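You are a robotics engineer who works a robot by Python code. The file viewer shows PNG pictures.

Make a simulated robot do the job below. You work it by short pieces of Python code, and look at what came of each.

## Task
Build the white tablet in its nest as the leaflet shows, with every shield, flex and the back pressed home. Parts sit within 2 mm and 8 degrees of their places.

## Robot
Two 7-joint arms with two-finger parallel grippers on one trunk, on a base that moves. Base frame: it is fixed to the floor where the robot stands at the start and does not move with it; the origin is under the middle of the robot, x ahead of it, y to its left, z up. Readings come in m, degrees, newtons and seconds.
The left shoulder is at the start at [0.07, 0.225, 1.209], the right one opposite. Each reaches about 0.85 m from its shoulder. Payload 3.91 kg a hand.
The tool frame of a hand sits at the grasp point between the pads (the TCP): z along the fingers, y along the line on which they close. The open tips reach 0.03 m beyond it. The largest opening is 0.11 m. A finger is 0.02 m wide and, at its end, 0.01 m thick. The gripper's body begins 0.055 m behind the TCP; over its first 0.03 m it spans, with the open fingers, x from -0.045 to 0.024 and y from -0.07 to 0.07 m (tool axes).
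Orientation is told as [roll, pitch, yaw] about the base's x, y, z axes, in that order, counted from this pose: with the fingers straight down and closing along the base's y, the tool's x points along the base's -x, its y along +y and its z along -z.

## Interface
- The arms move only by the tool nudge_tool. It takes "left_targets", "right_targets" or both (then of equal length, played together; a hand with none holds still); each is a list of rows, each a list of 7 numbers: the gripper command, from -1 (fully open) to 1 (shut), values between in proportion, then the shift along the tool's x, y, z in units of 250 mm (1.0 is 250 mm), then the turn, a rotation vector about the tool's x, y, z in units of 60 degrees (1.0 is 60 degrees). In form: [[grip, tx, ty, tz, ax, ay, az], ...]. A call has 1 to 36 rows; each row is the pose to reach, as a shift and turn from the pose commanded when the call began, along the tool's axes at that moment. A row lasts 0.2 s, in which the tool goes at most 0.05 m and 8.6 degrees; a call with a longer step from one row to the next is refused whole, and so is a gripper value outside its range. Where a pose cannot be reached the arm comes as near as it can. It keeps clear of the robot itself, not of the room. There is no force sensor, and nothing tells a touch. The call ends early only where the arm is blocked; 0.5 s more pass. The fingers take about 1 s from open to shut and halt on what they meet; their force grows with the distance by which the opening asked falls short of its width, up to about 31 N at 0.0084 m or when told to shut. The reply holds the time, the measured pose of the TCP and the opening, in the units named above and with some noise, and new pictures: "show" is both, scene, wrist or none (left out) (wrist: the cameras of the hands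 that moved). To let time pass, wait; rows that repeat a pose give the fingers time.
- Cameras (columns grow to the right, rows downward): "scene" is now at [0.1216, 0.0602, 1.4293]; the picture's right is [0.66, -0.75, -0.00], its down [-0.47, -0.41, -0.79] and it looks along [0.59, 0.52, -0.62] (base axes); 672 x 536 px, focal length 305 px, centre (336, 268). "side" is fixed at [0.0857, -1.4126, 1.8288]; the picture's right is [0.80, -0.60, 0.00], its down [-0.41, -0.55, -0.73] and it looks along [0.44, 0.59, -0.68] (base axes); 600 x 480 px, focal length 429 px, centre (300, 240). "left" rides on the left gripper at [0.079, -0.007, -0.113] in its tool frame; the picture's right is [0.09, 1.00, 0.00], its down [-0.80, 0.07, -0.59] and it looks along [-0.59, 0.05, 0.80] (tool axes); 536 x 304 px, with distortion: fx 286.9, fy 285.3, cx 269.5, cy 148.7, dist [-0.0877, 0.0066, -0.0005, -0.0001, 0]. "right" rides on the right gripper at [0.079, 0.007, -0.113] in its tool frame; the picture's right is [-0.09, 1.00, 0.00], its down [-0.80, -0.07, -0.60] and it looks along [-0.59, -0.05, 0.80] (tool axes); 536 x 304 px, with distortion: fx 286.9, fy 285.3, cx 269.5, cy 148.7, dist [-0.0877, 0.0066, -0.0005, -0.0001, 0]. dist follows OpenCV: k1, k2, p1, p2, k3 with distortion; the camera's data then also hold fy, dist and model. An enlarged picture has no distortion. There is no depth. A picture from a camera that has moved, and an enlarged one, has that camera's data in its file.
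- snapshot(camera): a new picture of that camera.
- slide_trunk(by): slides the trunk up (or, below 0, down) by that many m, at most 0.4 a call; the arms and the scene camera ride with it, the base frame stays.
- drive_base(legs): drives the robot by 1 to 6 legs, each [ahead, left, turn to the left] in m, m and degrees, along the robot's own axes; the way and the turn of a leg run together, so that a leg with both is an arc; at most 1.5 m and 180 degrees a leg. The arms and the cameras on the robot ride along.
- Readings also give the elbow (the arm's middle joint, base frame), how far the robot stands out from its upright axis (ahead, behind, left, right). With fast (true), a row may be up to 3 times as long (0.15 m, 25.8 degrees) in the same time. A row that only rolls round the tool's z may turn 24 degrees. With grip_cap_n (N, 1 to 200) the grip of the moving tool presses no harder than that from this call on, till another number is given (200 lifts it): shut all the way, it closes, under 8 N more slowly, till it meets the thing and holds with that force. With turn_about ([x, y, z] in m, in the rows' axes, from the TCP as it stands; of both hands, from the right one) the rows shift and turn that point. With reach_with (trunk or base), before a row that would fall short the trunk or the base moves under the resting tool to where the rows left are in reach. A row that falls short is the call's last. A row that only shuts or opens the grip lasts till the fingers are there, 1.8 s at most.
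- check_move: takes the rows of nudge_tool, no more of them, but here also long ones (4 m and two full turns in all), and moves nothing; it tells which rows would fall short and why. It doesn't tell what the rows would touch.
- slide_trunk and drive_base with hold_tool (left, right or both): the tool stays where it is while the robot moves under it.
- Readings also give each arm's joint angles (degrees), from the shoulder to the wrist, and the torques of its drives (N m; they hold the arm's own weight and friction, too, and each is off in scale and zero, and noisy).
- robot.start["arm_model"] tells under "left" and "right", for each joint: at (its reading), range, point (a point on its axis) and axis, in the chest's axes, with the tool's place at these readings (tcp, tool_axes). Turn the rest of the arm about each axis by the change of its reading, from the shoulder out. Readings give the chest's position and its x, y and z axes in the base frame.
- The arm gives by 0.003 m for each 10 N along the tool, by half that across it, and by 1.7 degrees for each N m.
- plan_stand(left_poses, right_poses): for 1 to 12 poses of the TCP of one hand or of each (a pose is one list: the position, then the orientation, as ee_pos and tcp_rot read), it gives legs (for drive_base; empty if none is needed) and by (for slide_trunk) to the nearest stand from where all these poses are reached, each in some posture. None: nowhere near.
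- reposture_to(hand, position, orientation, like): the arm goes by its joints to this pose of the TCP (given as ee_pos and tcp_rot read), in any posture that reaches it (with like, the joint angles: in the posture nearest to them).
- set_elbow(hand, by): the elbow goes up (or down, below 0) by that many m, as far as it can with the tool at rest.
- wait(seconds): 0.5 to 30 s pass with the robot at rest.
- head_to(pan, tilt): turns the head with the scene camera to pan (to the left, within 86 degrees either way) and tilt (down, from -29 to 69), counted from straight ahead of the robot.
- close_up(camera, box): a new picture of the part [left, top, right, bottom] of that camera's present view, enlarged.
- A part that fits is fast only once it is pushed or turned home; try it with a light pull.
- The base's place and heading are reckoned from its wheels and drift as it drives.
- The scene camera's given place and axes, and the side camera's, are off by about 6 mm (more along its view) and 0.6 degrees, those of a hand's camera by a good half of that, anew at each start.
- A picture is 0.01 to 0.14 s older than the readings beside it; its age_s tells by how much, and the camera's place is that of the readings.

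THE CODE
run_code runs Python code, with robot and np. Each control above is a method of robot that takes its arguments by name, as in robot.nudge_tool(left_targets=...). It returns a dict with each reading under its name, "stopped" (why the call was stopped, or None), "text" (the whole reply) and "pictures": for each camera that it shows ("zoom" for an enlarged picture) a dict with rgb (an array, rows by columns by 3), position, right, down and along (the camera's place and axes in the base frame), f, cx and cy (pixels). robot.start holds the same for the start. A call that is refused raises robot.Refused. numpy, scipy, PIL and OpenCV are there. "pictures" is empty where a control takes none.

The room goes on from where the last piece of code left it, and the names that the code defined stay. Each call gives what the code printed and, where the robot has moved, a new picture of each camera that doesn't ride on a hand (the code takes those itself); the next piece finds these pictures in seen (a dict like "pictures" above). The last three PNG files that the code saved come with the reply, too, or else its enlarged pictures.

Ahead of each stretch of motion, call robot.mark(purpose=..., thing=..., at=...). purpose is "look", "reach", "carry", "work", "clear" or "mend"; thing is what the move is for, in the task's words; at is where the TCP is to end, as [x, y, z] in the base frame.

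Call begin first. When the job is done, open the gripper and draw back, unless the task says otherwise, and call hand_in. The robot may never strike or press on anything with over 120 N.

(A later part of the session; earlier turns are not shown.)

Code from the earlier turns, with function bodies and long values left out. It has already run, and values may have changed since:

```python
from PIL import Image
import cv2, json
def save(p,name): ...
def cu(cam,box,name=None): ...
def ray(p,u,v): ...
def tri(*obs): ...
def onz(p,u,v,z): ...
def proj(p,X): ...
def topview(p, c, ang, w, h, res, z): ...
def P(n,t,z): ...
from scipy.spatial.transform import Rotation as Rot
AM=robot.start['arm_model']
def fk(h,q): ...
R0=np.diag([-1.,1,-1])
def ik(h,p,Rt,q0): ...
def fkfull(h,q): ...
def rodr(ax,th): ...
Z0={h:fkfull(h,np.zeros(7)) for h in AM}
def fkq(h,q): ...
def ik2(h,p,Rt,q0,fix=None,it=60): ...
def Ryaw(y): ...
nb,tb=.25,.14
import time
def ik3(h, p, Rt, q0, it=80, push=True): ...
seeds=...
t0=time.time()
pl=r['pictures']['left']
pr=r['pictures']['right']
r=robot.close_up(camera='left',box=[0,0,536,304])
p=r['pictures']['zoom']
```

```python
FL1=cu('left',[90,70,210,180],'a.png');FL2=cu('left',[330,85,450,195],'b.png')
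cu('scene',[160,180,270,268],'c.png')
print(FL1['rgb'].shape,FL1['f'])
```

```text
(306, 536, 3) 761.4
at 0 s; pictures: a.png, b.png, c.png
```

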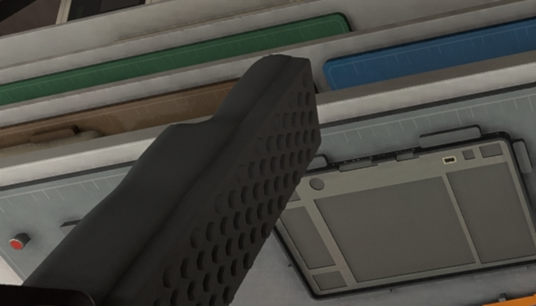

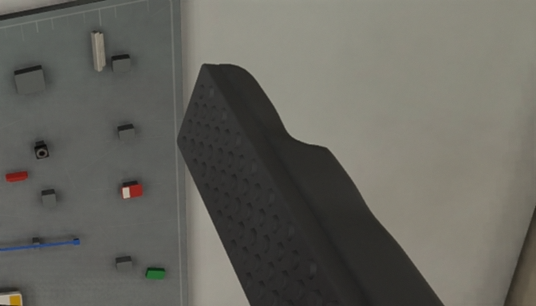

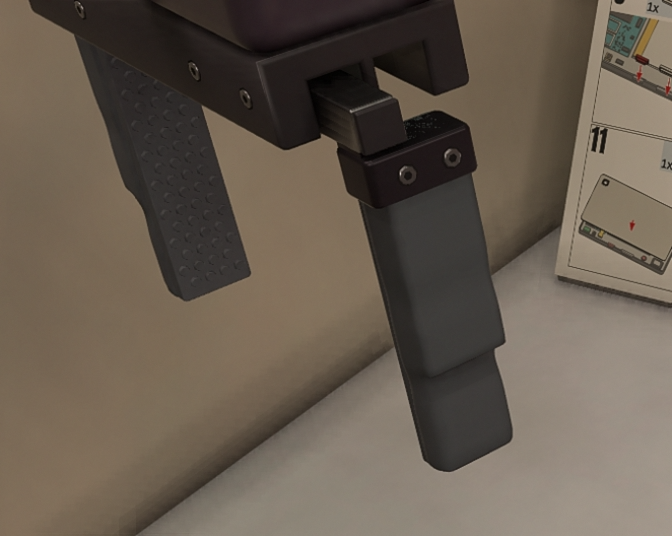

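```python
for h,s in (('left',1),('right',-1)):
  for p in [(0.33,0.32,-0.35),(0.36,0.30,-0.36),(0.38,0.30,-0.36),(0.40,0.32,-0.36)]:
    q,ok,m,pts=ik3(h,np.array([p[0],s*p[1],p[2]]),Ryaw(0),seeds[0]);print(h,p,q.round(0),ok,round(m),pts[3].round(2))
for h,(n_,t_,yaw) in [('left',(.847,.19,0)),('left',(.847,.19,90)),('left',(.847,.19,-90)),('left',(.783,.17,90)),('left',(.783,.17,-90)),('right',(.783,.17,90)),('right',(.783,.17,-90)),('right',(.815,.008,0)),('right',(.60,.24,0)),('left',(.60,.10,0))]:
  for z in (.88,.95):
    q,ok,m,pts=ik3(h,np.array([n_-.245,t_-.15,z-1.2085-.13]),Ryaw(yaw),seeds[0]);print(h,n_,t_,yaw,z,q.round(0),ok,round(m),pts[3].round(2))
```

```text
left (0.33, 0.32, -0.35) [ -15.    1.   15.  129.   10. -115.  -24.] True 0 [ 0.01  0.23 -0.29]
left (0.36, 0.3, -0.36) [ -11.    1.   11.  124.    8. -114.  -18.] True 1 [ 0.03  0.24 -0.3 ]
left (0.38, 0.3, -0.36) [  -7.    2.   11.  121.    7. -114.  -17.] True 1 [ 0.05  0.24 -0.3 ]
left (0.4, 0.32, -0.36) [  -3.    2.   14.  116.    6. -114.  -19.] True 1 [ 0.07  0.24 -0.3 ]
right (0.33, 0.32, -0.35) [ -15.    1.   15.  130.   10. -115.  -24.] True 0 [ 0.01 -0.23 -0.29]
right (0.36, 0.3, -0.36) [ -11.    1.   11.  125.    8. -114.  -18.] True 1 [ 0.03 -0.24 -0.3 ]
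right (0.38, 0.3, -0.36) [  -7.    2.   11.  121.    7. -114.  -17.] True 1 [ 0.05 -0.24 -0.3 ]
right (0.4, 0.32, -0.36) [  -3.    2.   14.  116.    6. -114.  -19.] True 1 [ 0.07 -0.24 -0.3 ]
left 0.847 0.19 0 0.88 [ 39. -11. -15.  44.  -8. -85.  26.] True 12 [ 0.27  0.16 -0.22]
left 0.847 0.19 0 0.95 [ 38. -12. -15.  57.  -0. -96.  19.] True 11 [ 0.26  0.16 -0.22]
left 0.847 0.19 90 0.88 [ 39. -14. -15.  44.  15. -84.  96.] True 9 [ 0.26  0.15 -0.21]
left 0.847 0.19 90 0.95 [ 39. -13. -20.  54.  28. -96.  86.] True 10 [ 0.27  0.15 -0.21]
left 0.847 0.19 -90 0.88 [ 44.  -8. -16.  38. -35. -81. -38.] True 15 [ 0.29  0.18 -0.2 ]
left 0.847 0.19 -90 0.95 [ 41. -11.  -8.  53. -35. -96. -42.] True 12 [ 0.27  0.16 -0.21]
left 0.783 0.17 90 0.88 [ 26. -12. -25.  63.  27. -91.  90.] True 11 [ 0.21  0.15 -0.25]
left 0.783 0.17 90 0.95 [  29.   -9.  -30.   72.   33. -103.   88.] True 12 [ 0.22  0.17 -0.25]
left 0.783 0.17 -90 0.88 [ 28.  -9. -16.  61. -36. -90. -36.] True 14 [ 0.22  0.17 -0.25]
left 0.783 0.17 -90 0.95 [  26.  -13.  -15.   74.  -21. -103.  -51.] True 10 [ 0.21  0.15 -0.25]
right 0.783 0.17 90 0.88 [ 32. -12. -20.  54. -35. -88. -31.] True 11 [ 0.24 -0.16 -0.24]
right 0.783 0.17 90 0.95 [  29.  -15.  -18.   68.  -22. -101.  -45.] True 8 [ 0.22 -0.14 -0.24]
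right 0.783 0.17 -90 0.88 [ 28. -16. -26.  58.  21. -89. 100.] True 7 [ 0.22 -0.14 -0.24]
right 0.783 0.17 -90 0.95 [  31.  -14.  -32.   66.   32. -101.   92.] True 9 [ 0.23 -0.14 -0.24]
right 0.815 0.008 0 0.88 [ 25.  -4.  -8.  66.  -3. -92.  12.] True 19 [ 0.21 -0.2  -0.26]
right 0.815 0.008 0 0.95 [  27.   -4.   -9.   76.    2. -103.    8.] True 12 [ 0.22 -0.2  -0.26]
right 0.6 0.24 0 0.88 [  7.  -6. -49.  88.   8. -97.  42.] True 17 [ 0.12 -0.18 -0.29]
right 0.6 0.24 0 0.95 [  10.   -7.  -51.   97.   11. -108.   41.] True 7 [ 0.13 -0.18 -0.29]
left 0.6 0.1 0 0.88 [  3.  -2. -46.  94.   8. -98.  38.] True 17 [ 0.1  0.2 -0.3]
left 0.6 0.1 0 0.95 [   6.   -2.  -47.  103.    9. -109.   38.] True 6 [ 0.11  0.2  -0.3 ]
at 0 s; pictures: none, as the robot has not moved
```

```python
LOG=[]
def show(r,keys=('clock','stopped','left_ee_pos','left_tcp_rot','left_finger_gap','left_joint angles','right_ee_pos','right_tcp_rot','right_finger_gap','right_joint angles','chest position','robot x, y, heading')):
    for k in keys:
        if k in r: print(k,r[k])
Rt=Rot.from_euler('y',-15,degrees=True).as_matrix()@R0
ql,ok,m,pts=ik3('left',np.array([.38,.33,1.02-1.3385]),Rt,seeds[0]);print(ql.round(0),ok,m,pts[3])
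qr,ok2,m2,pts=ik3('right',np.array([.38,-.33,1.02-1.3385]),Rt,seeds[0]);print(qr.round(0),ok2,m2,pts[3])
assert ok and ok2 and m>3 and m2>3
robot.mark(purpose='reach',thing='parts on the mat',at=[.38,.33,1.02])
r=robot.slide_trunk(by=0.13);show(r)
r=robot.reposture_to(hand='left',position=[.38,.33,1.02],orientation=[0,-15,0],like=[float(x) for x in ql]);print(r['text'])
```

```text
[ -10.   -2.   16.  131.   19. -107.  -34.] True 8.219581189276653 [ 0.0324  0.2205 -0.2982]
[ -11.   -2.   16.  131.   19. -107.  -33.] True 8.231689859257472 [ 0.0318 -0.2215 -0.2984]
clock 2.1
stopped None
left_ee_pos [0.3068, 0.4691, 1.3368]
left_tcp_rot [-0.2, 0.1, -0.1]
left_finger_gap 0.1101
left_joint angles [18.0, 145.0, -12.4, 107.9, -83.9, 53.0, 95.4]
right_ee_pos [0.343, -0.2946, 1.2814]
right_tcp_rot [-0.1, 0.0, 0.0]
right_finger_gap 0.1101
right_joint angles [3.4, 133.2, 22.6, 127.9, -76.5, 48.1, 141.7]
chest position [0.0031, 0.0003, 1.3379]
robot x, y, heading [0.001, -0.002, 0.2]
Traceback (most recent call last):
  File "code15", line 12, in <module>
    r=robot.reposture_to(hand='left',position=[.38,.33,1.02],orientation=[0,-15,0],like=[float(x) for x in ql]);print(r['text'])
Refused: it found no way there; nothing moved
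at 2 s; pictures: scene, side
```

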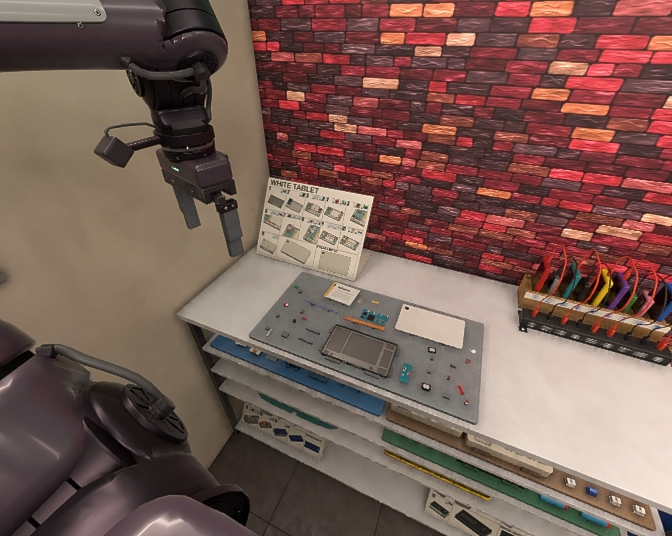

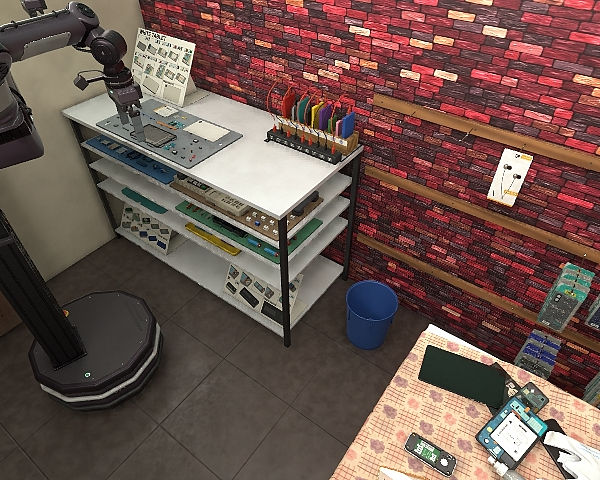

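```python
state=r
def pathcheck(h,qa,qb):
    xa=fkq(h,qa)[0];xb=fkq(h,qb)[0];dev=0;low=9;out=[]
    for s in np.linspace(0,1,21):
        x,R,pts,_=fkq(h,np.array(qa)*(1-s)+np.array(qb)*s)
        d=xb-xa;u=np.clip((x-xa)@d/(d@d),0,1);dev=max(dev,np.linalg.norm(x-xa-u*d));low=min(low,x[2]);out.append(x)
    return dev,min(xa[2],xb[2])-low,np.array(out)
qa=state['left_joint angles'];qb=state['right_joint angles']
print(pathcheck('left',qa,ql));print(pathcheck('right',qb,qr)[:2])
# rows for a plain move, to ask check_move
def pose(r,h):
    return np.array(r[h+'_ee_pos']),Rot.from_euler('xyz',r[h+'_tcp_rot'],degrees=True).as_matrix()@R0
def row(g,p0,Ra,p,Rb):
    return [float(g)]+[float(x) for x in Ra.T@(np.array(p)-p0)/.25]+[float(x) for x in Rot.from_matrix(Ra.T@Rb).as_rotvec()/np.radians(60)]
p0,Ra=pose(state,'left')
print(robot.check_move(left_targets=[row(-1,p0,Ra,[.38,.33,1.02],Rt)])['text'])
p0,Ra=pose(state,'right')
print(robot.check_move(right_targets=[row(-1,p0,Ra,[.38,-.33,1.02],Rt)])['text'])
print(robot.check_move(right_targets=[row(-1,p0,Ra,[.38,-.33,1.02],Rt),row(-1,p0,Ra,[.39,0.05,.9],R0)])['text'])
```

```text
(np.float64(0.25280962674764257), np.float64(0.0), array([[ 0.3021,  0.469 ,  0.0011],
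       [ 0.3349,  0.472 , -0.0338],
       [ 0.3704,  0.4665, -0.0665],
       [ 0.4068,  0.4529, -0.095 ],
       [ 0.4425,  0.433 , -0.1175],
       [ 0.4761,  0.4094, -0.1329],
       [ 0.5064,  0.3848, -0.1408],
       [ 0.5326,  0.3624, -0.1416],
       [ 0.5541,  0.345 , -0.1371],
       [ 0.5703,  0.3346, -0.1294],
       [ 0.581 ,  0.3322, -0.1216],
       [ 0.5857,  0.3374, -0.1165],
       [ 0.5843,  0.349 , -0.1169],
       [ 0.5766,  0.3644, -0.1247],
       [ 0.5625,  0.3803, -0.1408],
       [ 0.5423,  0.3934, -0.1649],
       [ 0.5164,  0.4003, -0.1952],
       [ 0.4857,  0.3984, -0.2293],
       [ 0.4516,  0.386 , -0.2636],
       [ 0.4158,  0.3628, -0.2945],
       [ 0.38  ,  0.33  , -0.3185]]))
(np.float64(0.22581885843499636), np.float64(0.0))
every row is in reach
every row is in reach
right hand would fall short: row 2 (row 2: joint 1, 2 at its end (1 is at the shoulder); short by 0.234 m and 9.0 degrees; another posture of the arm reaches the last pose; with reach_with the robot looks for a place from which the rows are in reach)
at 2 s; pictures: scene, side
```

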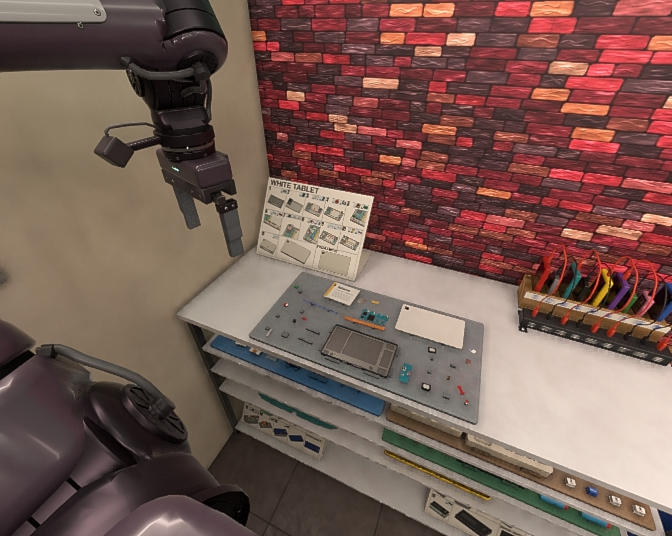

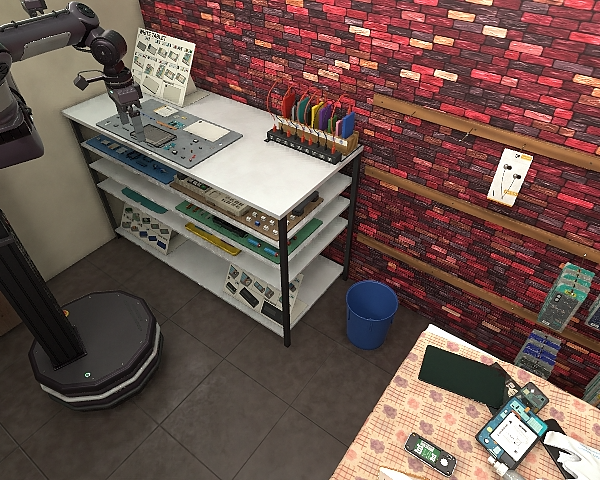

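```python
for h,s,q_ in (('left',1,qa),('right',-1,qb)):
  for x in (.42,.48,.54):
   for y in (.33,):
    for z,pit in ((1.02,-10),(1.05,-20)):
      Rt=Rot.from_euler('y',pit,degrees=True).as_matrix()@R0
      q,ok,m,pts=ik3(h,np.array([x,s*y,z-1.338]),Rt,seeds[0]);d=pathcheck(h,q_,q)
      print(h,x,y,z,pit,q.round(0),ok,round(m),round(d[0],3),round(d[1],3),d[2][:,0].max().round(2))
```

```text
left 0.42 0.33 1.02 -10 [  -0.    0.   16.  121.    8. -112.  -24.] True 3 0.243 0.0 0.6
left 0.42 0.33 1.05 -20 [  -3.   -2.   16.  129.   16. -107.  -32.] True 8 0.24 0.0 0.59
left 0.48 0.33 1.02 -10 [  10.    1.   15.  110.    4. -110.  -19.] True 5 0.239 0.0 0.62
left 0.48 0.33 1.05 -20 [   7.   -2.   17.  118.    8. -105.  -24.] True 10 0.229 0.0 0.61
left 0.54 0.33 1.02 -10 [  20.    2.   14.   97.   -0. -107.  -14.] True 8 0.244 0.0 0.63
left 0.54 0.33 1.05 -20 [  17.   -1.   17.  105.    1. -102.  -18.] True 13 0.226 0.0 0.63
right 0.42 0.33 1.02 -10 [  -1.    0.   16.  122.    8. -112.  -24.] True 3 0.251 0.0 0.57
right 0.42 0.33 1.05 -20 [  -3.   -2.   16.  129.   16. -107.  -31.] True 8 0.236 0.0 0.56
right 0.48 0.33 1.02 -10 [  10.    1.   15.  110.    4. -110.  -19.] True 5 0.277 0.0 0.59
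right 0.48 0.33 1.05 -20 [   7.   -2.   17.  118.    8. -105.  -24.] True 10 0.259 0.0 0.58
right 0.54 0.33 1.02 -10 [  20.    3.   14.   97.   -0. -107.  -14.] True 8 0.304 0.0 0.6
right 0.54 0.33 1.05 -20 [  17.   -1.   16.  105.    1. -102.  -18.] True 13 0.28 0.0 0.59
at 2 s; pictures: none, as the robot has not moved
```

```python
rng=np.random.default_rng(0)
best={}
for h,s,q_ in (('left',1,qa),('right',-1,qb)):
  res=[]
  for i in range(2500):
    q=np.array([rng.uniform(-25,30),rng.uniform(0,35),rng.uniform(-30,30),rng.uniform(95,138),rng.uniform(-45,35),rng.uniform(-110,-75),0])
    x,R,pts,_=fkq(h,q)
    if not(.3<x[0]<.55 and .27<s*x[1]<.42 and -.33<x[2]<-.15 and R[2,2]<-.8): continue
    d=pathcheck(h,q_,q)
    res.append((d[0],q,x,R[:,2]))
  res.sort(key=lambda t:t[0]);best[h]=res
  for t in res[:8]: print(h,round(t[0],3),t[1].round(0),t[2].round(2),t[3].round(2))
```

```text
left 0.097 [-15.  19.   7. 136. -38. -97.   0.] [ 0.4   0.31 -0.29] [ 0.44  0.39 -0.81]
left 0.108 [-20.  19.   4. 137. -20. -91.   0.] [ 0.4   0.29 -0.3 ] [ 0.47  0.28 -0.84]
left 0.109 [  0.  24.  -6. 120. -38. -95.   0.] [ 0.47  0.28 -0.32] [ 0.44  0.37 -0.82]
left 0.118 [  1.  15.   3. 114. -12. -81.   0.] [ 0.53  0.31 -0.31] [ 0.55  0.21 -0.81]
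left 0.119 [  -6.   24.   -4.  135.  -15. -105.    0.] [ 0.43  0.28 -0.26] [ 0.42  0.37 -0.83]
left 0.12 [   7.    1.    9.  119.  -42. -104.    0.] [ 0.49  0.28 -0.28] [ 0.39  0.23 -0.89]
left 0.122 [ -8.   6.   9. 130. -22. -93.   0.] [ 0.45  0.29 -0.29] [ 0.48  0.19 -0.86]
left 0.125 [ -4.  19.   9. 123. -26. -94.   0.] [ 0.47  0.36 -0.29] [ 0.43  0.38 -0.82]
right 0.132 [-15.  13.  16. 134. -40. -90.   0.] [ 0.41 -0.34 -0.29] [ 0.47 -0.36 -0.8 ]
right 0.136 [-16.  12.  12. 136. -35. -94.   0.] [ 0.4  -0.32 -0.29] [ 0.44 -0.33 -0.84]
right 0.146 [  -1.    7.   11.  130.  -41. -107.    0.] [ 0.44 -0.32 -0.25] [ 0.39 -0.39 -0.84]
right 0.15 [-19.   5.  17. 133. -29. -86.   0.] [ 0.4  -0.33 -0.33] [ 0.43 -0.24 -0.87]
right 0.151 [-21.  21.  16. 131. -26. -83.   0.] [ 0.41 -0.37 -0.32] [ 0.46 -0.38 -0.8 ]
right 0.154 [ -11.    5.    6.  132.  -22. -100.    0.] [ 0.42 -0.27 -0.3 ] [ 0.38 -0.19 -0.91]
right 0.155 [-12.   7.   3. 128.  -4. -82.   0.] [ 0.46 -0.27 -0.31] [ 0.56 -0.11 -0.82]
right 0.162 [  6.  23.  -4. 118. -12. -95.   0.] [ 0.52 -0.31 -0.27] [ 0.48 -0.35 -0.8 ]
at 2 s; pictures: none, as the robot has not moved
```

```python
def rpy(R): return [float(x) for x in Rot.from_matrix(R@R0.T).as_euler('xyz',degrees=True)]
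ch=np.array(state['chest position']);CA=np.array(state['chest axes']).T
for h,q_,q in (('left',qa,[-9,7,12,130,-20,-98,10]),('right',qb,[-12,7,12,132,-24,-98,10])):
    x,R,_,_=fkq(h,q);X=ch+CA@x;d=pathcheck(h,q_,q);print(h,X,rpy(CA@R),d[:2])
    robot.mark(purpose='reach',thing='parts on the mat',at=[float(v) for v in X])
    r=robot.reposture_to(hand=h,position=[float(v) for v in X],orientation=rpy(CA@R),like=q);show(r);state=r
```

```text
left [0.4302 0.3229 1.0413] [16.40465472462511, -22.292003913764106, -3.4956694042817307] (np.float64(0.15265594206921781), np.float64(0.0))
Traceback (most recent call last):
  File "code19", line 7, in <module>
    r=robot.reposture_to(hand=h,position=[float(v) for v in X],orientation=rpy(CA@R),like=q);show(r);state=r
Refused: it found no way there; nothing moved
at 2 s; pictures: scene, side
```

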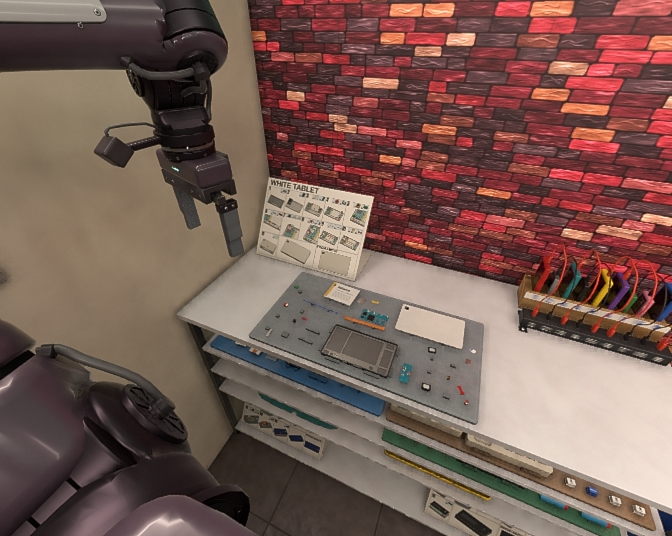

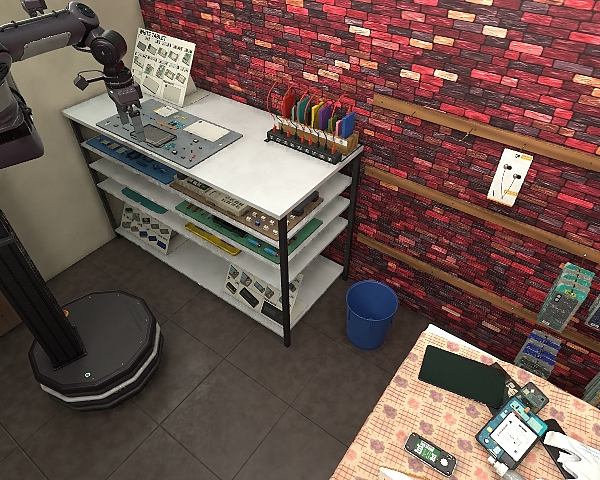

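```python
def fams(h,p,R,n=14):
    out=[];rg=np.array(AM[h]['range']);r_=np.random.default_rng(1)
    for s in seeds+[[110,20,-125,70,-70,30,140],[110,20,-125,70,-70,30,-100],[10,10,-20,100,0,-100,-150]]+[r_.uniform(rg[:,0],rg[:,1]) for i in range(n)]:
        q,ok,m,pts=ik3(h,np.array(p),R,s,it=60)
        if ok and m>0 and all(np.abs(q-o[0]).max()>50 for o in out): out.append((q,m,pts[3]))
    return out
for p,yaw in [((.39,0.0,.80),0),((.39,0.0,.88),0),((.39,0.0,.95),0),((.39,0.0,.95),90),((.39,0.0,.95),-90),((.39,0.0,.95),180),((.33,0.2,.88),0),((.33,0.2,.95),0),((.33,0.2,.95),90),((.33,0.2,.95),180)]:
    r=robot.plan_stand(left_poses=[list(p)+[0,0,yaw]])
    print(p,yaw,r.get('legs'),r.get('by'),' | '.join(f"{q.round(0).astype(int)} m{m:.0f}" for q,m,e in fams('left',np.array(p)-ch,Ryaw(yaw),4)))
```

```text
(0.39, 0.0, 0.8) 0 [] 0.0 [  2  -2 -35  83   3 -85  33] m21 | [ 14   2 -36  74 -62 -78  96] m22 | [ 50  11 -89  72 -69 -34 144] m15 | [  2 -11 -37  76  54 -81 -16] m12
(0.39, 0.0, 0.88) 0 [] 0.0 [  2  -1 -37  96   6 -98  31] m17 | [ 65  13 -97  86 -75 -23 162] m9 | [  99   -7 -142   94  -36    6 -171] m1
(0.39, 0.0, 0.95) 0 [] 0.0 [   5   -1  -38  104    7 -109   31] m6 | [ 110   -4 -138  102  -38   11 -167] m5
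(0.39, 0.0, 0.95) 90 [] 0.0 [  10    3  -46  103   28 -110  109] m5 | [  89   11 -113   98  -68   -4  -93] m16
(0.39, 0.0, 0.95) -90 [] 0.0 [   2   -6  -31  104  -12 -109  -48] m6 | [  90   10 -113   98  -67   -4   87] m17 | [  15    6  -53  102   44 -113  -81] m2
(0.39, 0.0, 0.95) 180 [] 0.0 [  89   11 -112   98  -68   -4   -3] m16 | [   3   -3  -35  105   -1 -109 -144] m6
(0.33, 0.2, 0.88) 0 [] 0.0 [-23   3  -6 119   4 -96   3] m19 | [ 49  54 -82 113 -73 -32 143] m11
(0.33, 0.2, 0.95) 0 [] 0.0 [ -21    5   -8  128    6 -108    3] m7 | [  76   56 -103  124  -74  -19  156] m10
(0.33, 0.2, 0.95) 90 [] 0.0 [ -17   15  -17  128   30 -109   83] m6 | [  76   56 -102  124  -74  -19 -114] m10
(0.33, 0.2, 0.95) 180 [] 0.0 [ -10   27  -28  126   54 -112  163] m3 | [  77   56 -103  124  -74  -19  -24] m10 | [ -20  -10    5  128  -26 -108 -163] m7
at 2 s; pictures: scene, side
```

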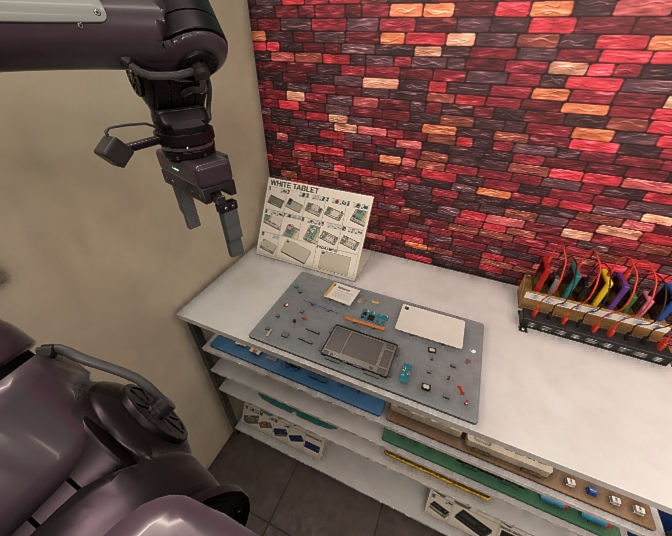

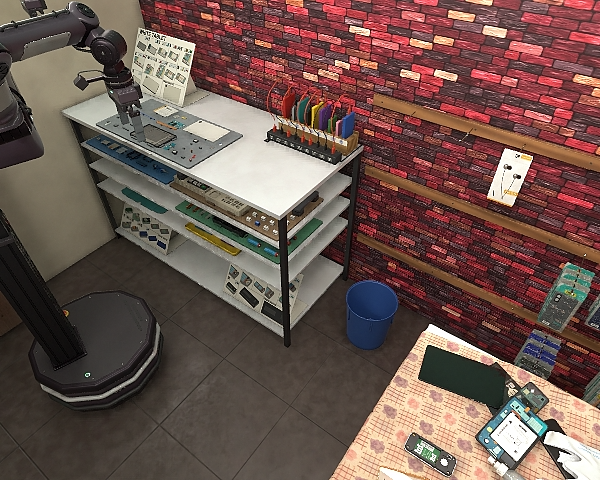

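```python
nb,tb=.245,.11
sB=[70,30,-98,90,-72,-15,140]
for h,(n_,t_) in [('left',(.847,.19)),('left',(.835,.30)),('left',(.783,.17)),('left',(.635,.24)),('left',(.60,.24)),('left',(.635,.10)),('left',(.60,.435)),('left',(.81,.465)),('right',(.815,.008)),('right',(.635,.10)),('right',(.635,.17)),('right',(.60,.24)),('right',(.67,.24)),('right',(.61,-.12)),('right',(.77,-.12))]:
  o=[]
  for z in (.88,.98):
    q,ok,m,pts=ik3(h,np.array([n_-nb,t_-tb,z-1.338]),Ryaw(0),sB);o.append(f"{q.round(0).astype(int)} {ok} m{m:.0f} e{pts[3].round(2)}")
  print(h,n_,t_,' | '.join(o))
for h,s,q_,y in (('left',1,qa,.42),('right',-1,qb,.33)):
  for x in (.36,.42):
    q,ok,m,pts=ik3(h,np.array([x,s*y,1.05-1.338]),Ryaw(0),sB);d=pathcheck(h,q_,q)
    print(h,x,q.round(0),ok,round(m),pts[3].round(2),round(d[0],3),round(d[1],3),d[2][:,0].max().round(2))
```

```text
left 0.847 0.19 [  76   -5 -121   27  -63   19  131] True m18 e[ 0.35  0.18 -0.08] | [  91    4 -119   49  -68   19  139] True m16 e[ 0.37  0.23 -0.  ]
left 0.835 0.3 [  77   17 -110   46  -64    7  123] True m20 e[ 0.35  0.29 -0.07] | [  93   22 -119   63  -67   15  133] True m17 e[0.35 0.32 0.01]
left 0.783 0.17 [  76    8 -108   56  -66    0  140] True m18 e[ 0.36  0.25 -0.08] | [  93   11 -115   71  -68   11  152] True m16 e[0.37 0.27 0.01]
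left 0.635 0.24 [  73   35 -107  101  -66  -18  154] True m18 e[ 0.31  0.38 -0.08] | [  93   37 -112  113  -70   -6  165] True m7 e[0.32 0.39 0.01]
left 0.6 0.24 [  70   37 -106  107  -67  -23  157] True m15 e[ 0.3   0.39 -0.09] | [  91   39 -111  120  -72   -9  170] True m2 e[ 0.31  0.4  -0.  ]
left 0.635 0.1 [  69   11 -101   85  -73  -19  163] True m9 e[ 0.34  0.26 -0.11] | [  84   12 -101   97  -78   -7  175] True m-3 e[ 0.36  0.27 -0.03]
left 0.6 0.435 [  68   70 -104  108  -59  -17  124] True m25 e[ 0.18  0.5  -0.05] | [  89   76 -109  120  -73  -10  132] True m11 e[ 0.16  0.51 -0.01]
left 0.81 0.465 [  77   37 -109   51  -62    8  109] True m22 e[ 0.31  0.39 -0.06] | [  94   42 -119   66  -67   13  116] True m17 e[0.3  0.41 0.01]
right 0.815 0.008 [  76    9 -109   48  -65    4  132] True m19 e[ 0.36 -0.25 -0.08] | [  93   13 -117   65  -67   14  144] True m17 e[ 0.36 -0.28  0.01]
right 0.635 0.1 [  69   14 -102   88  -72  -19  163] True m9 e[ 0.34 -0.28 -0.11] | [  85   15 -102  100  -77   -7  175] True m-3 e[ 0.36 -0.29 -0.03]
right 0.635 0.17 [ 67   1 -99  76 -75 -20 164] True m8 e[ 0.34 -0.21 -0.12] | [  82    3 -100   88  -80   -7  176] True m-4 e[ 0.37 -0.22 -0.04]
right 0.6 0.24 [ 61 -11 -95  66 -79 -26 165] True m5 e[ 0.32 -0.15 -0.14] | [ 78 -10 -96  79 -84 -11 180] True m-8 e[ 0.35 -0.15 -0.06]
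right 0.67 0.24 [ 66 -15 -97  50 -74 -17 154] True m8 e[ 0.33 -0.13 -0.12] | [  84  -13 -101   66  -78   -1  169] True m3 e[ 0.35 -0.14 -0.03]
right 0.61 -0.12 [  71   54 -107  108  -62  -20  141] True m22 e[ 0.25 -0.46 -0.07] | [  96   57 -117  121  -69   -9  152] True m15 e[ 0.24 -0.47  0.01]
right 0.77 -0.12 [  77   34 -109   72  -63   -2  129] True m21 e[ 0.32 -0.38 -0.06] | [  96   37 -118   84  -66    7  138] True m18 e[ 0.32 -0.39  0.02]
left 0.36 [ 91.  89. -96. 113. -86.  -2. 115.] True -2 [ 0.09  0.52 -0.  ] 0.1 0.0 0.36
left 0.42 [ 115.   76. -124.  102.  -79.    4.  115.] True 5 [0.15 0.51 0.03] 0.111 0.006 0.42
right 0.36 [ 115.   77. -122.  124.  -80.   -0.  135.] True 4 [ 0.15 -0.51  0.03] 0.082 0.0 0.36
right 0.42 [ 116.   66. -126.  111.  -75.    5.  133.] True 9 [ 0.2  -0.49  0.05] 0.077 0.0 0.42
at 2 s; pictures: none, as the robot has not moved
```

```python
for h,p in (('left',[.45,.37,1.03]),('right',[.43,-.33,1.03])):
    q,ok,m,pts=ik3(h,np.array(p)-ch,Ryaw(0),sB);print(h,q.round(0),ok,m,pts[3])
    robot.mark(purpose='reach',thing='parts on the mat',at=p)
    r=robot.reposture_to(hand=h,position=p,orientation=[0,0,0],like=[float(x) for x in q]);state=r
print(r['text'])
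```

```text
left [ 109.   66. -123.  101.  -74.    5.  123.] True 10.471854621448003 [0.2003 0.4919 0.0358]
right [ 110.   65. -123.  109.  -73.    3.  132.] True 10.8484547902723 [ 0.2043 -0.4906  0.0384]
clock: 11.1
left_ee_pos: [0.4501, 0.3701, 1.0294]
left_tcp_rot: [-0.1, 0.2, -0.1]
left_finger_gap: 0.1101
left_joint angles: [108.0, 67.2, -120.6, 101.7, -75.0, 4.0, 123.1]
left_joint torques: [11.35, -3.12, 6.01, -0.22, -0.25, -0.03, 0.01]
left_elbow: [0.2011, 0.496, 1.3697]
right_ee_pos: [0.431, -0.3298, 1.0299]
right_tcp_rot: [-0.2, 0.0, 0.0]
right_finger_gap: 0.1101
right_joint angles: [111.0, 65.4, -124.1, 109.6, -73.1, 3.0, 132.1]
right_joint torques: [10.84, -2.77, 7.38, -0.54, -0.07, -0.04, 0.03]
right_elbow: [0.206, -0.4917, 1.3781]
trunk travel left (down, up): [-0.834, 0.106]
robot x, y, heading: [0.001, -0.002, 0.2]
stands out: [0.502, 0.265, 0.569, 0.567]
chest position: [0.0053, 0.0006, 1.3372]
chest axes: [[1.0, 0.0, -0.0036], [0.0, 1.0, -0.0002], [0.0036, 0.0002, 1.0]]
head pan, tilt: [41.0, 38.1]
at 11 s; pictures: scene, side
```

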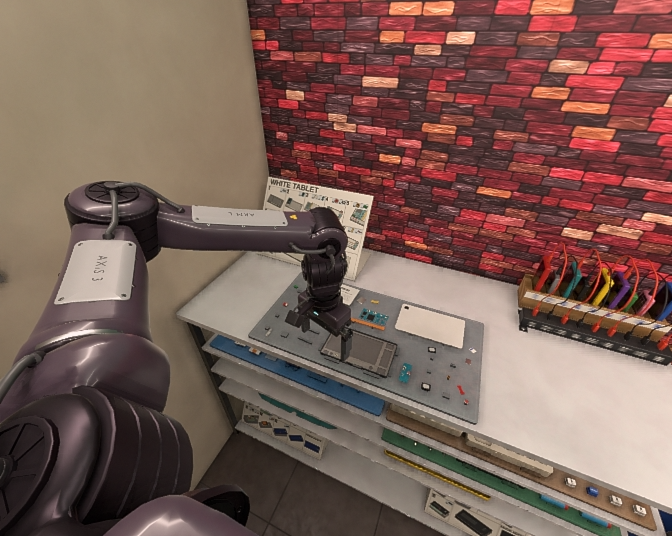

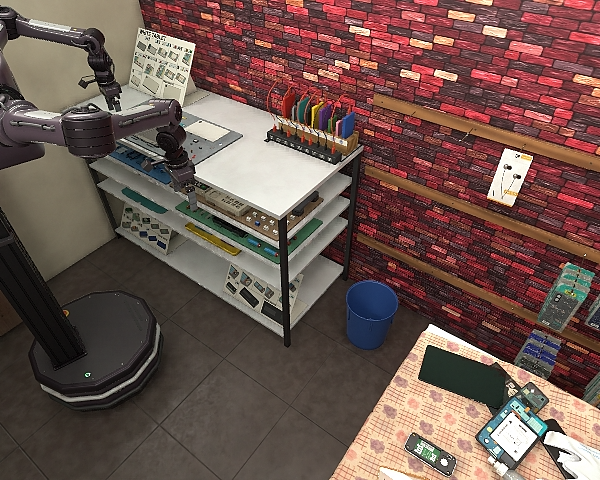

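```python
robot.mark(purpose='reach',thing='the nest and the parts on the mat',at=[.51,.67,1.03])
r=robot.drive_base(legs=[[0.225,0.149,17.7]]);print(r['text'])
r=robot.head_to(pan=6,tilt=60);state=r
print({k:v for k,v in r['pictures']['scene'].items() if k!='rgb'})
```

```text
clock: 13.8
left_ee_pos: [0.519, 0.6756, 1.0281]
left_tcp_rot: [0.0, 0.1, 18.0]
left_finger_gap: 0.1101
left_joint angles: [108.0, 67.2, -120.6, 101.7, -75.0, 3.9, 123.1]
left_joint torques: [12.15, -2.45, 5.83, 0.05, -0.31, -0.1, 0.09]
left_elbow: [0.241, 0.7176, 1.3683]
right_ee_pos: [0.7149, 0.0047, 1.0292]
right_tcp_rot: [-0.1, 0.2, 17.9]
right_finger_gap: 0.1101
right_joint angles: [111.0, 65.5, -124.0, 109.5, -73.2, 3.1, 132.0]
right_joint torques: [11.87, -2.8, 7.11, -0.3, -0.1, -0.16, 0.03]
right_elbow: [0.5481, -0.2184, 1.3762]
trunk travel left (down, up): [-0.832, 0.108]
robot x, y, heading: [0.2056, 0.1834, 18.0]
stands out: [0.502, 0.265, 0.569, 0.567]
chest position: [0.2078, 0.187, 1.3378]
chest axes: [[0.9515, 0.3078, -0.004], [-0.3078, 0.9515, -0.0005], [0.0036, 0.0017, 1.0]]
head pan, tilt: [41.0, 38.1]
{'position': array([0.3205, 0.2302, 1.5262]), 'right': array([ 0.4047, -0.9144, -0.0002]), 'down': array([-0.7943, -0.3514, -0.4955]), 'along': array([ 0.453 ,  0.2007, -0.8686]), 'f': 304.9, 'cx': 336.0, 'cy': 268.0, 'age_s': 0.045}
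at 15 s; pictures: scene, side
```

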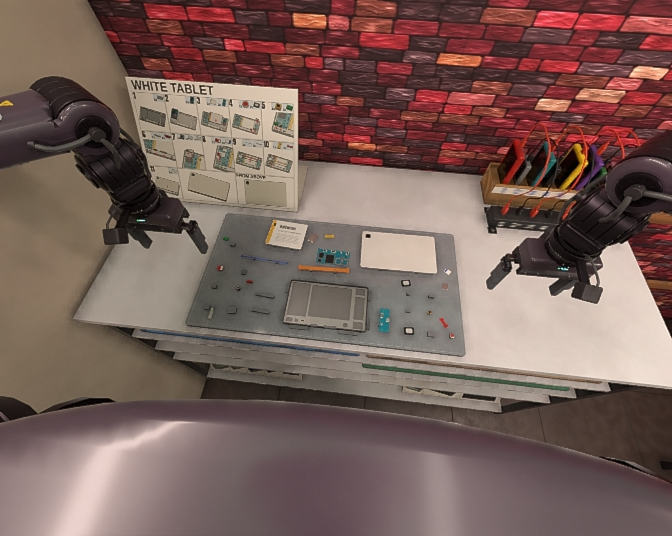

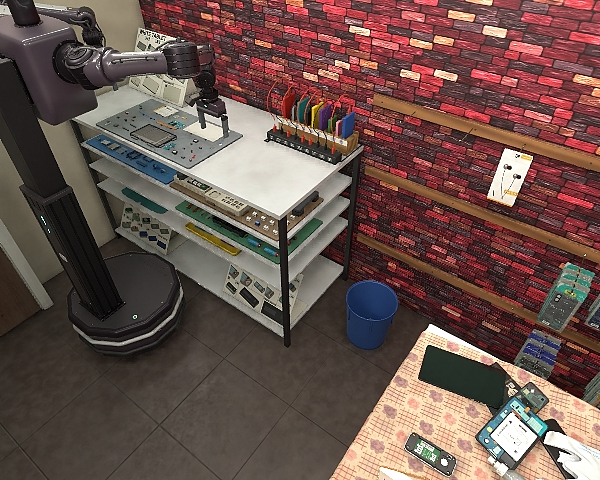

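```python
H={}
for nm,(u,v) in {'nest':(326,305),'board':(320,252),'L1':(235,255),'L2':(232,305),'back':(400,255),'R':(420,315),'R2':(440,280)}.items():
    H[nm]=cu('scene',[u-56,v-44.6,u+56,v+44.6]);print(nm,H[nm]['f'])
def up(p,name,s=2,crop=None):
    im=p['rgb'] if isinstance(p,dict) else p
    if crop: im=im[crop[1]:crop[3],crop[0]:crop[2]]
    Image.fromarray(cv2.resize(im,None,fx=s,fy=s,interpolation=cv2.INTER_CUBIC)).save(name)
up(H['nest'],'a.png');up(H['board'],'b.png');up(H['R'],'c.png')
```

```text
nest 1829.5
board 1829.5
L1 1829.5
L2 1829.5
back 1829.5
R 1829.5
R2 1829.5
at 15 s; pictures: a.png, b.png, c.png
```

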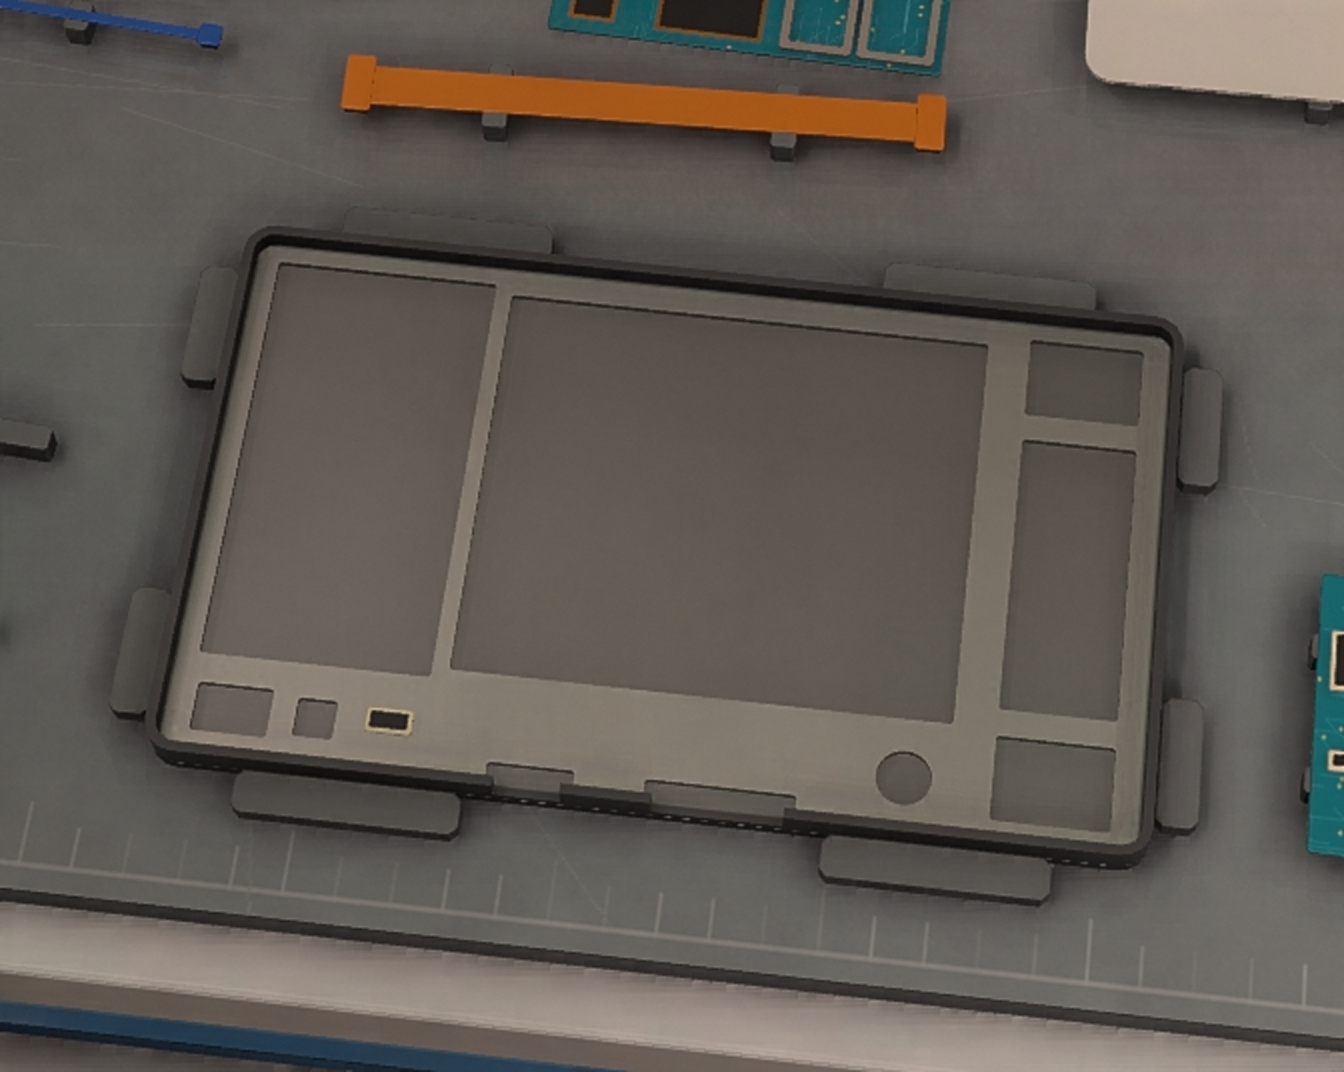

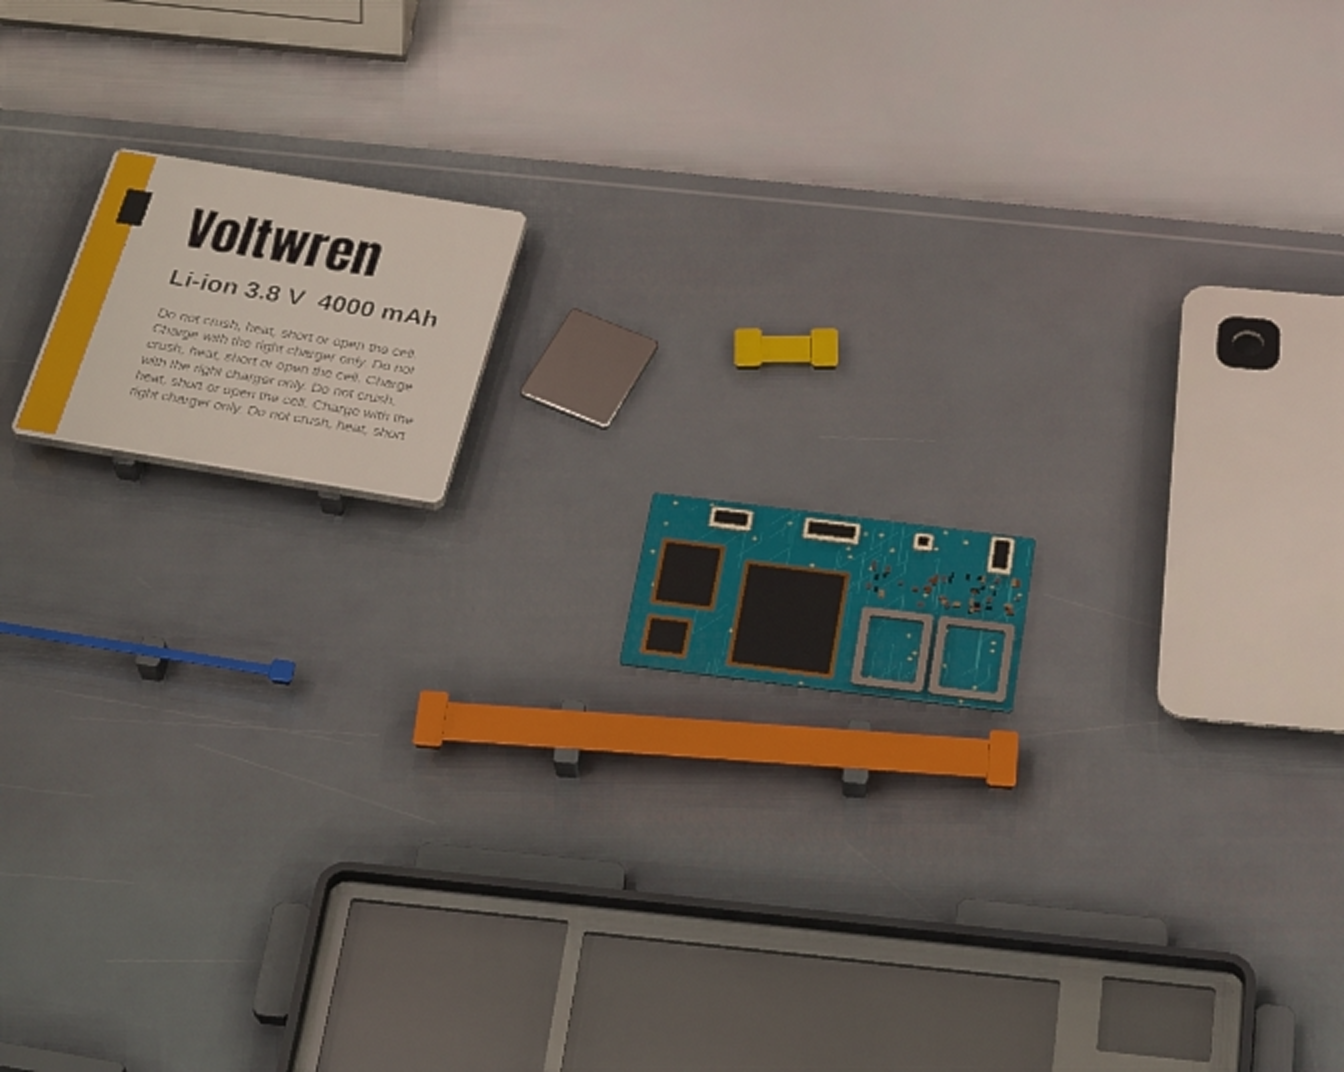

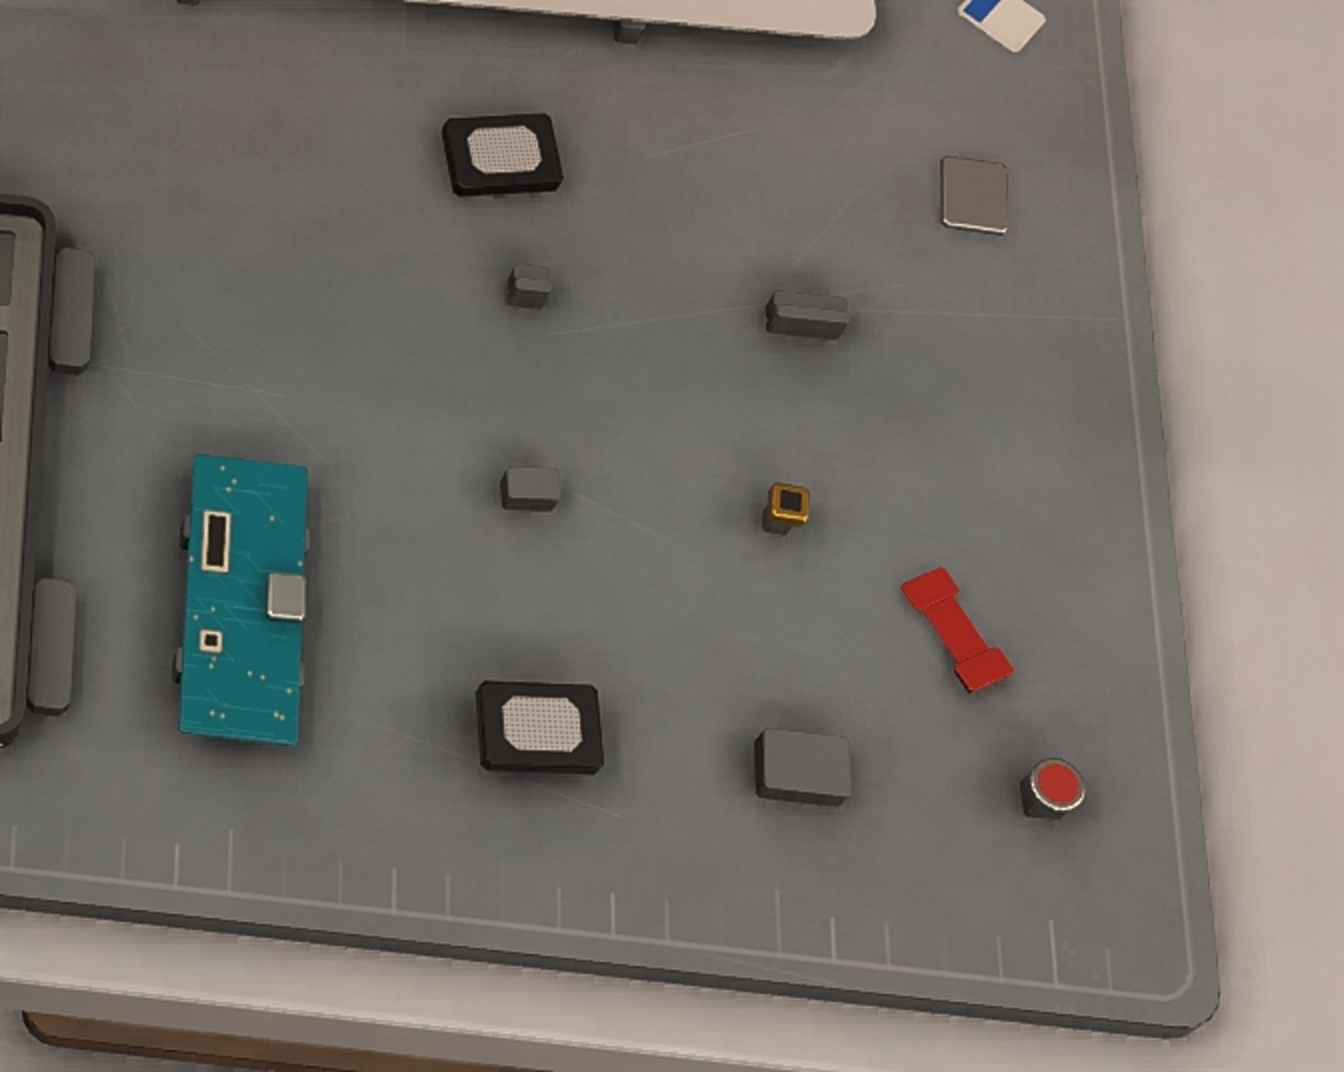

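```python
up(H['L1'],'a.png');up(H['L2'],'b.png');up(H['back'],'c.png')
```

```text
at 15 s; pictures: a.png, b.png, c.png
```

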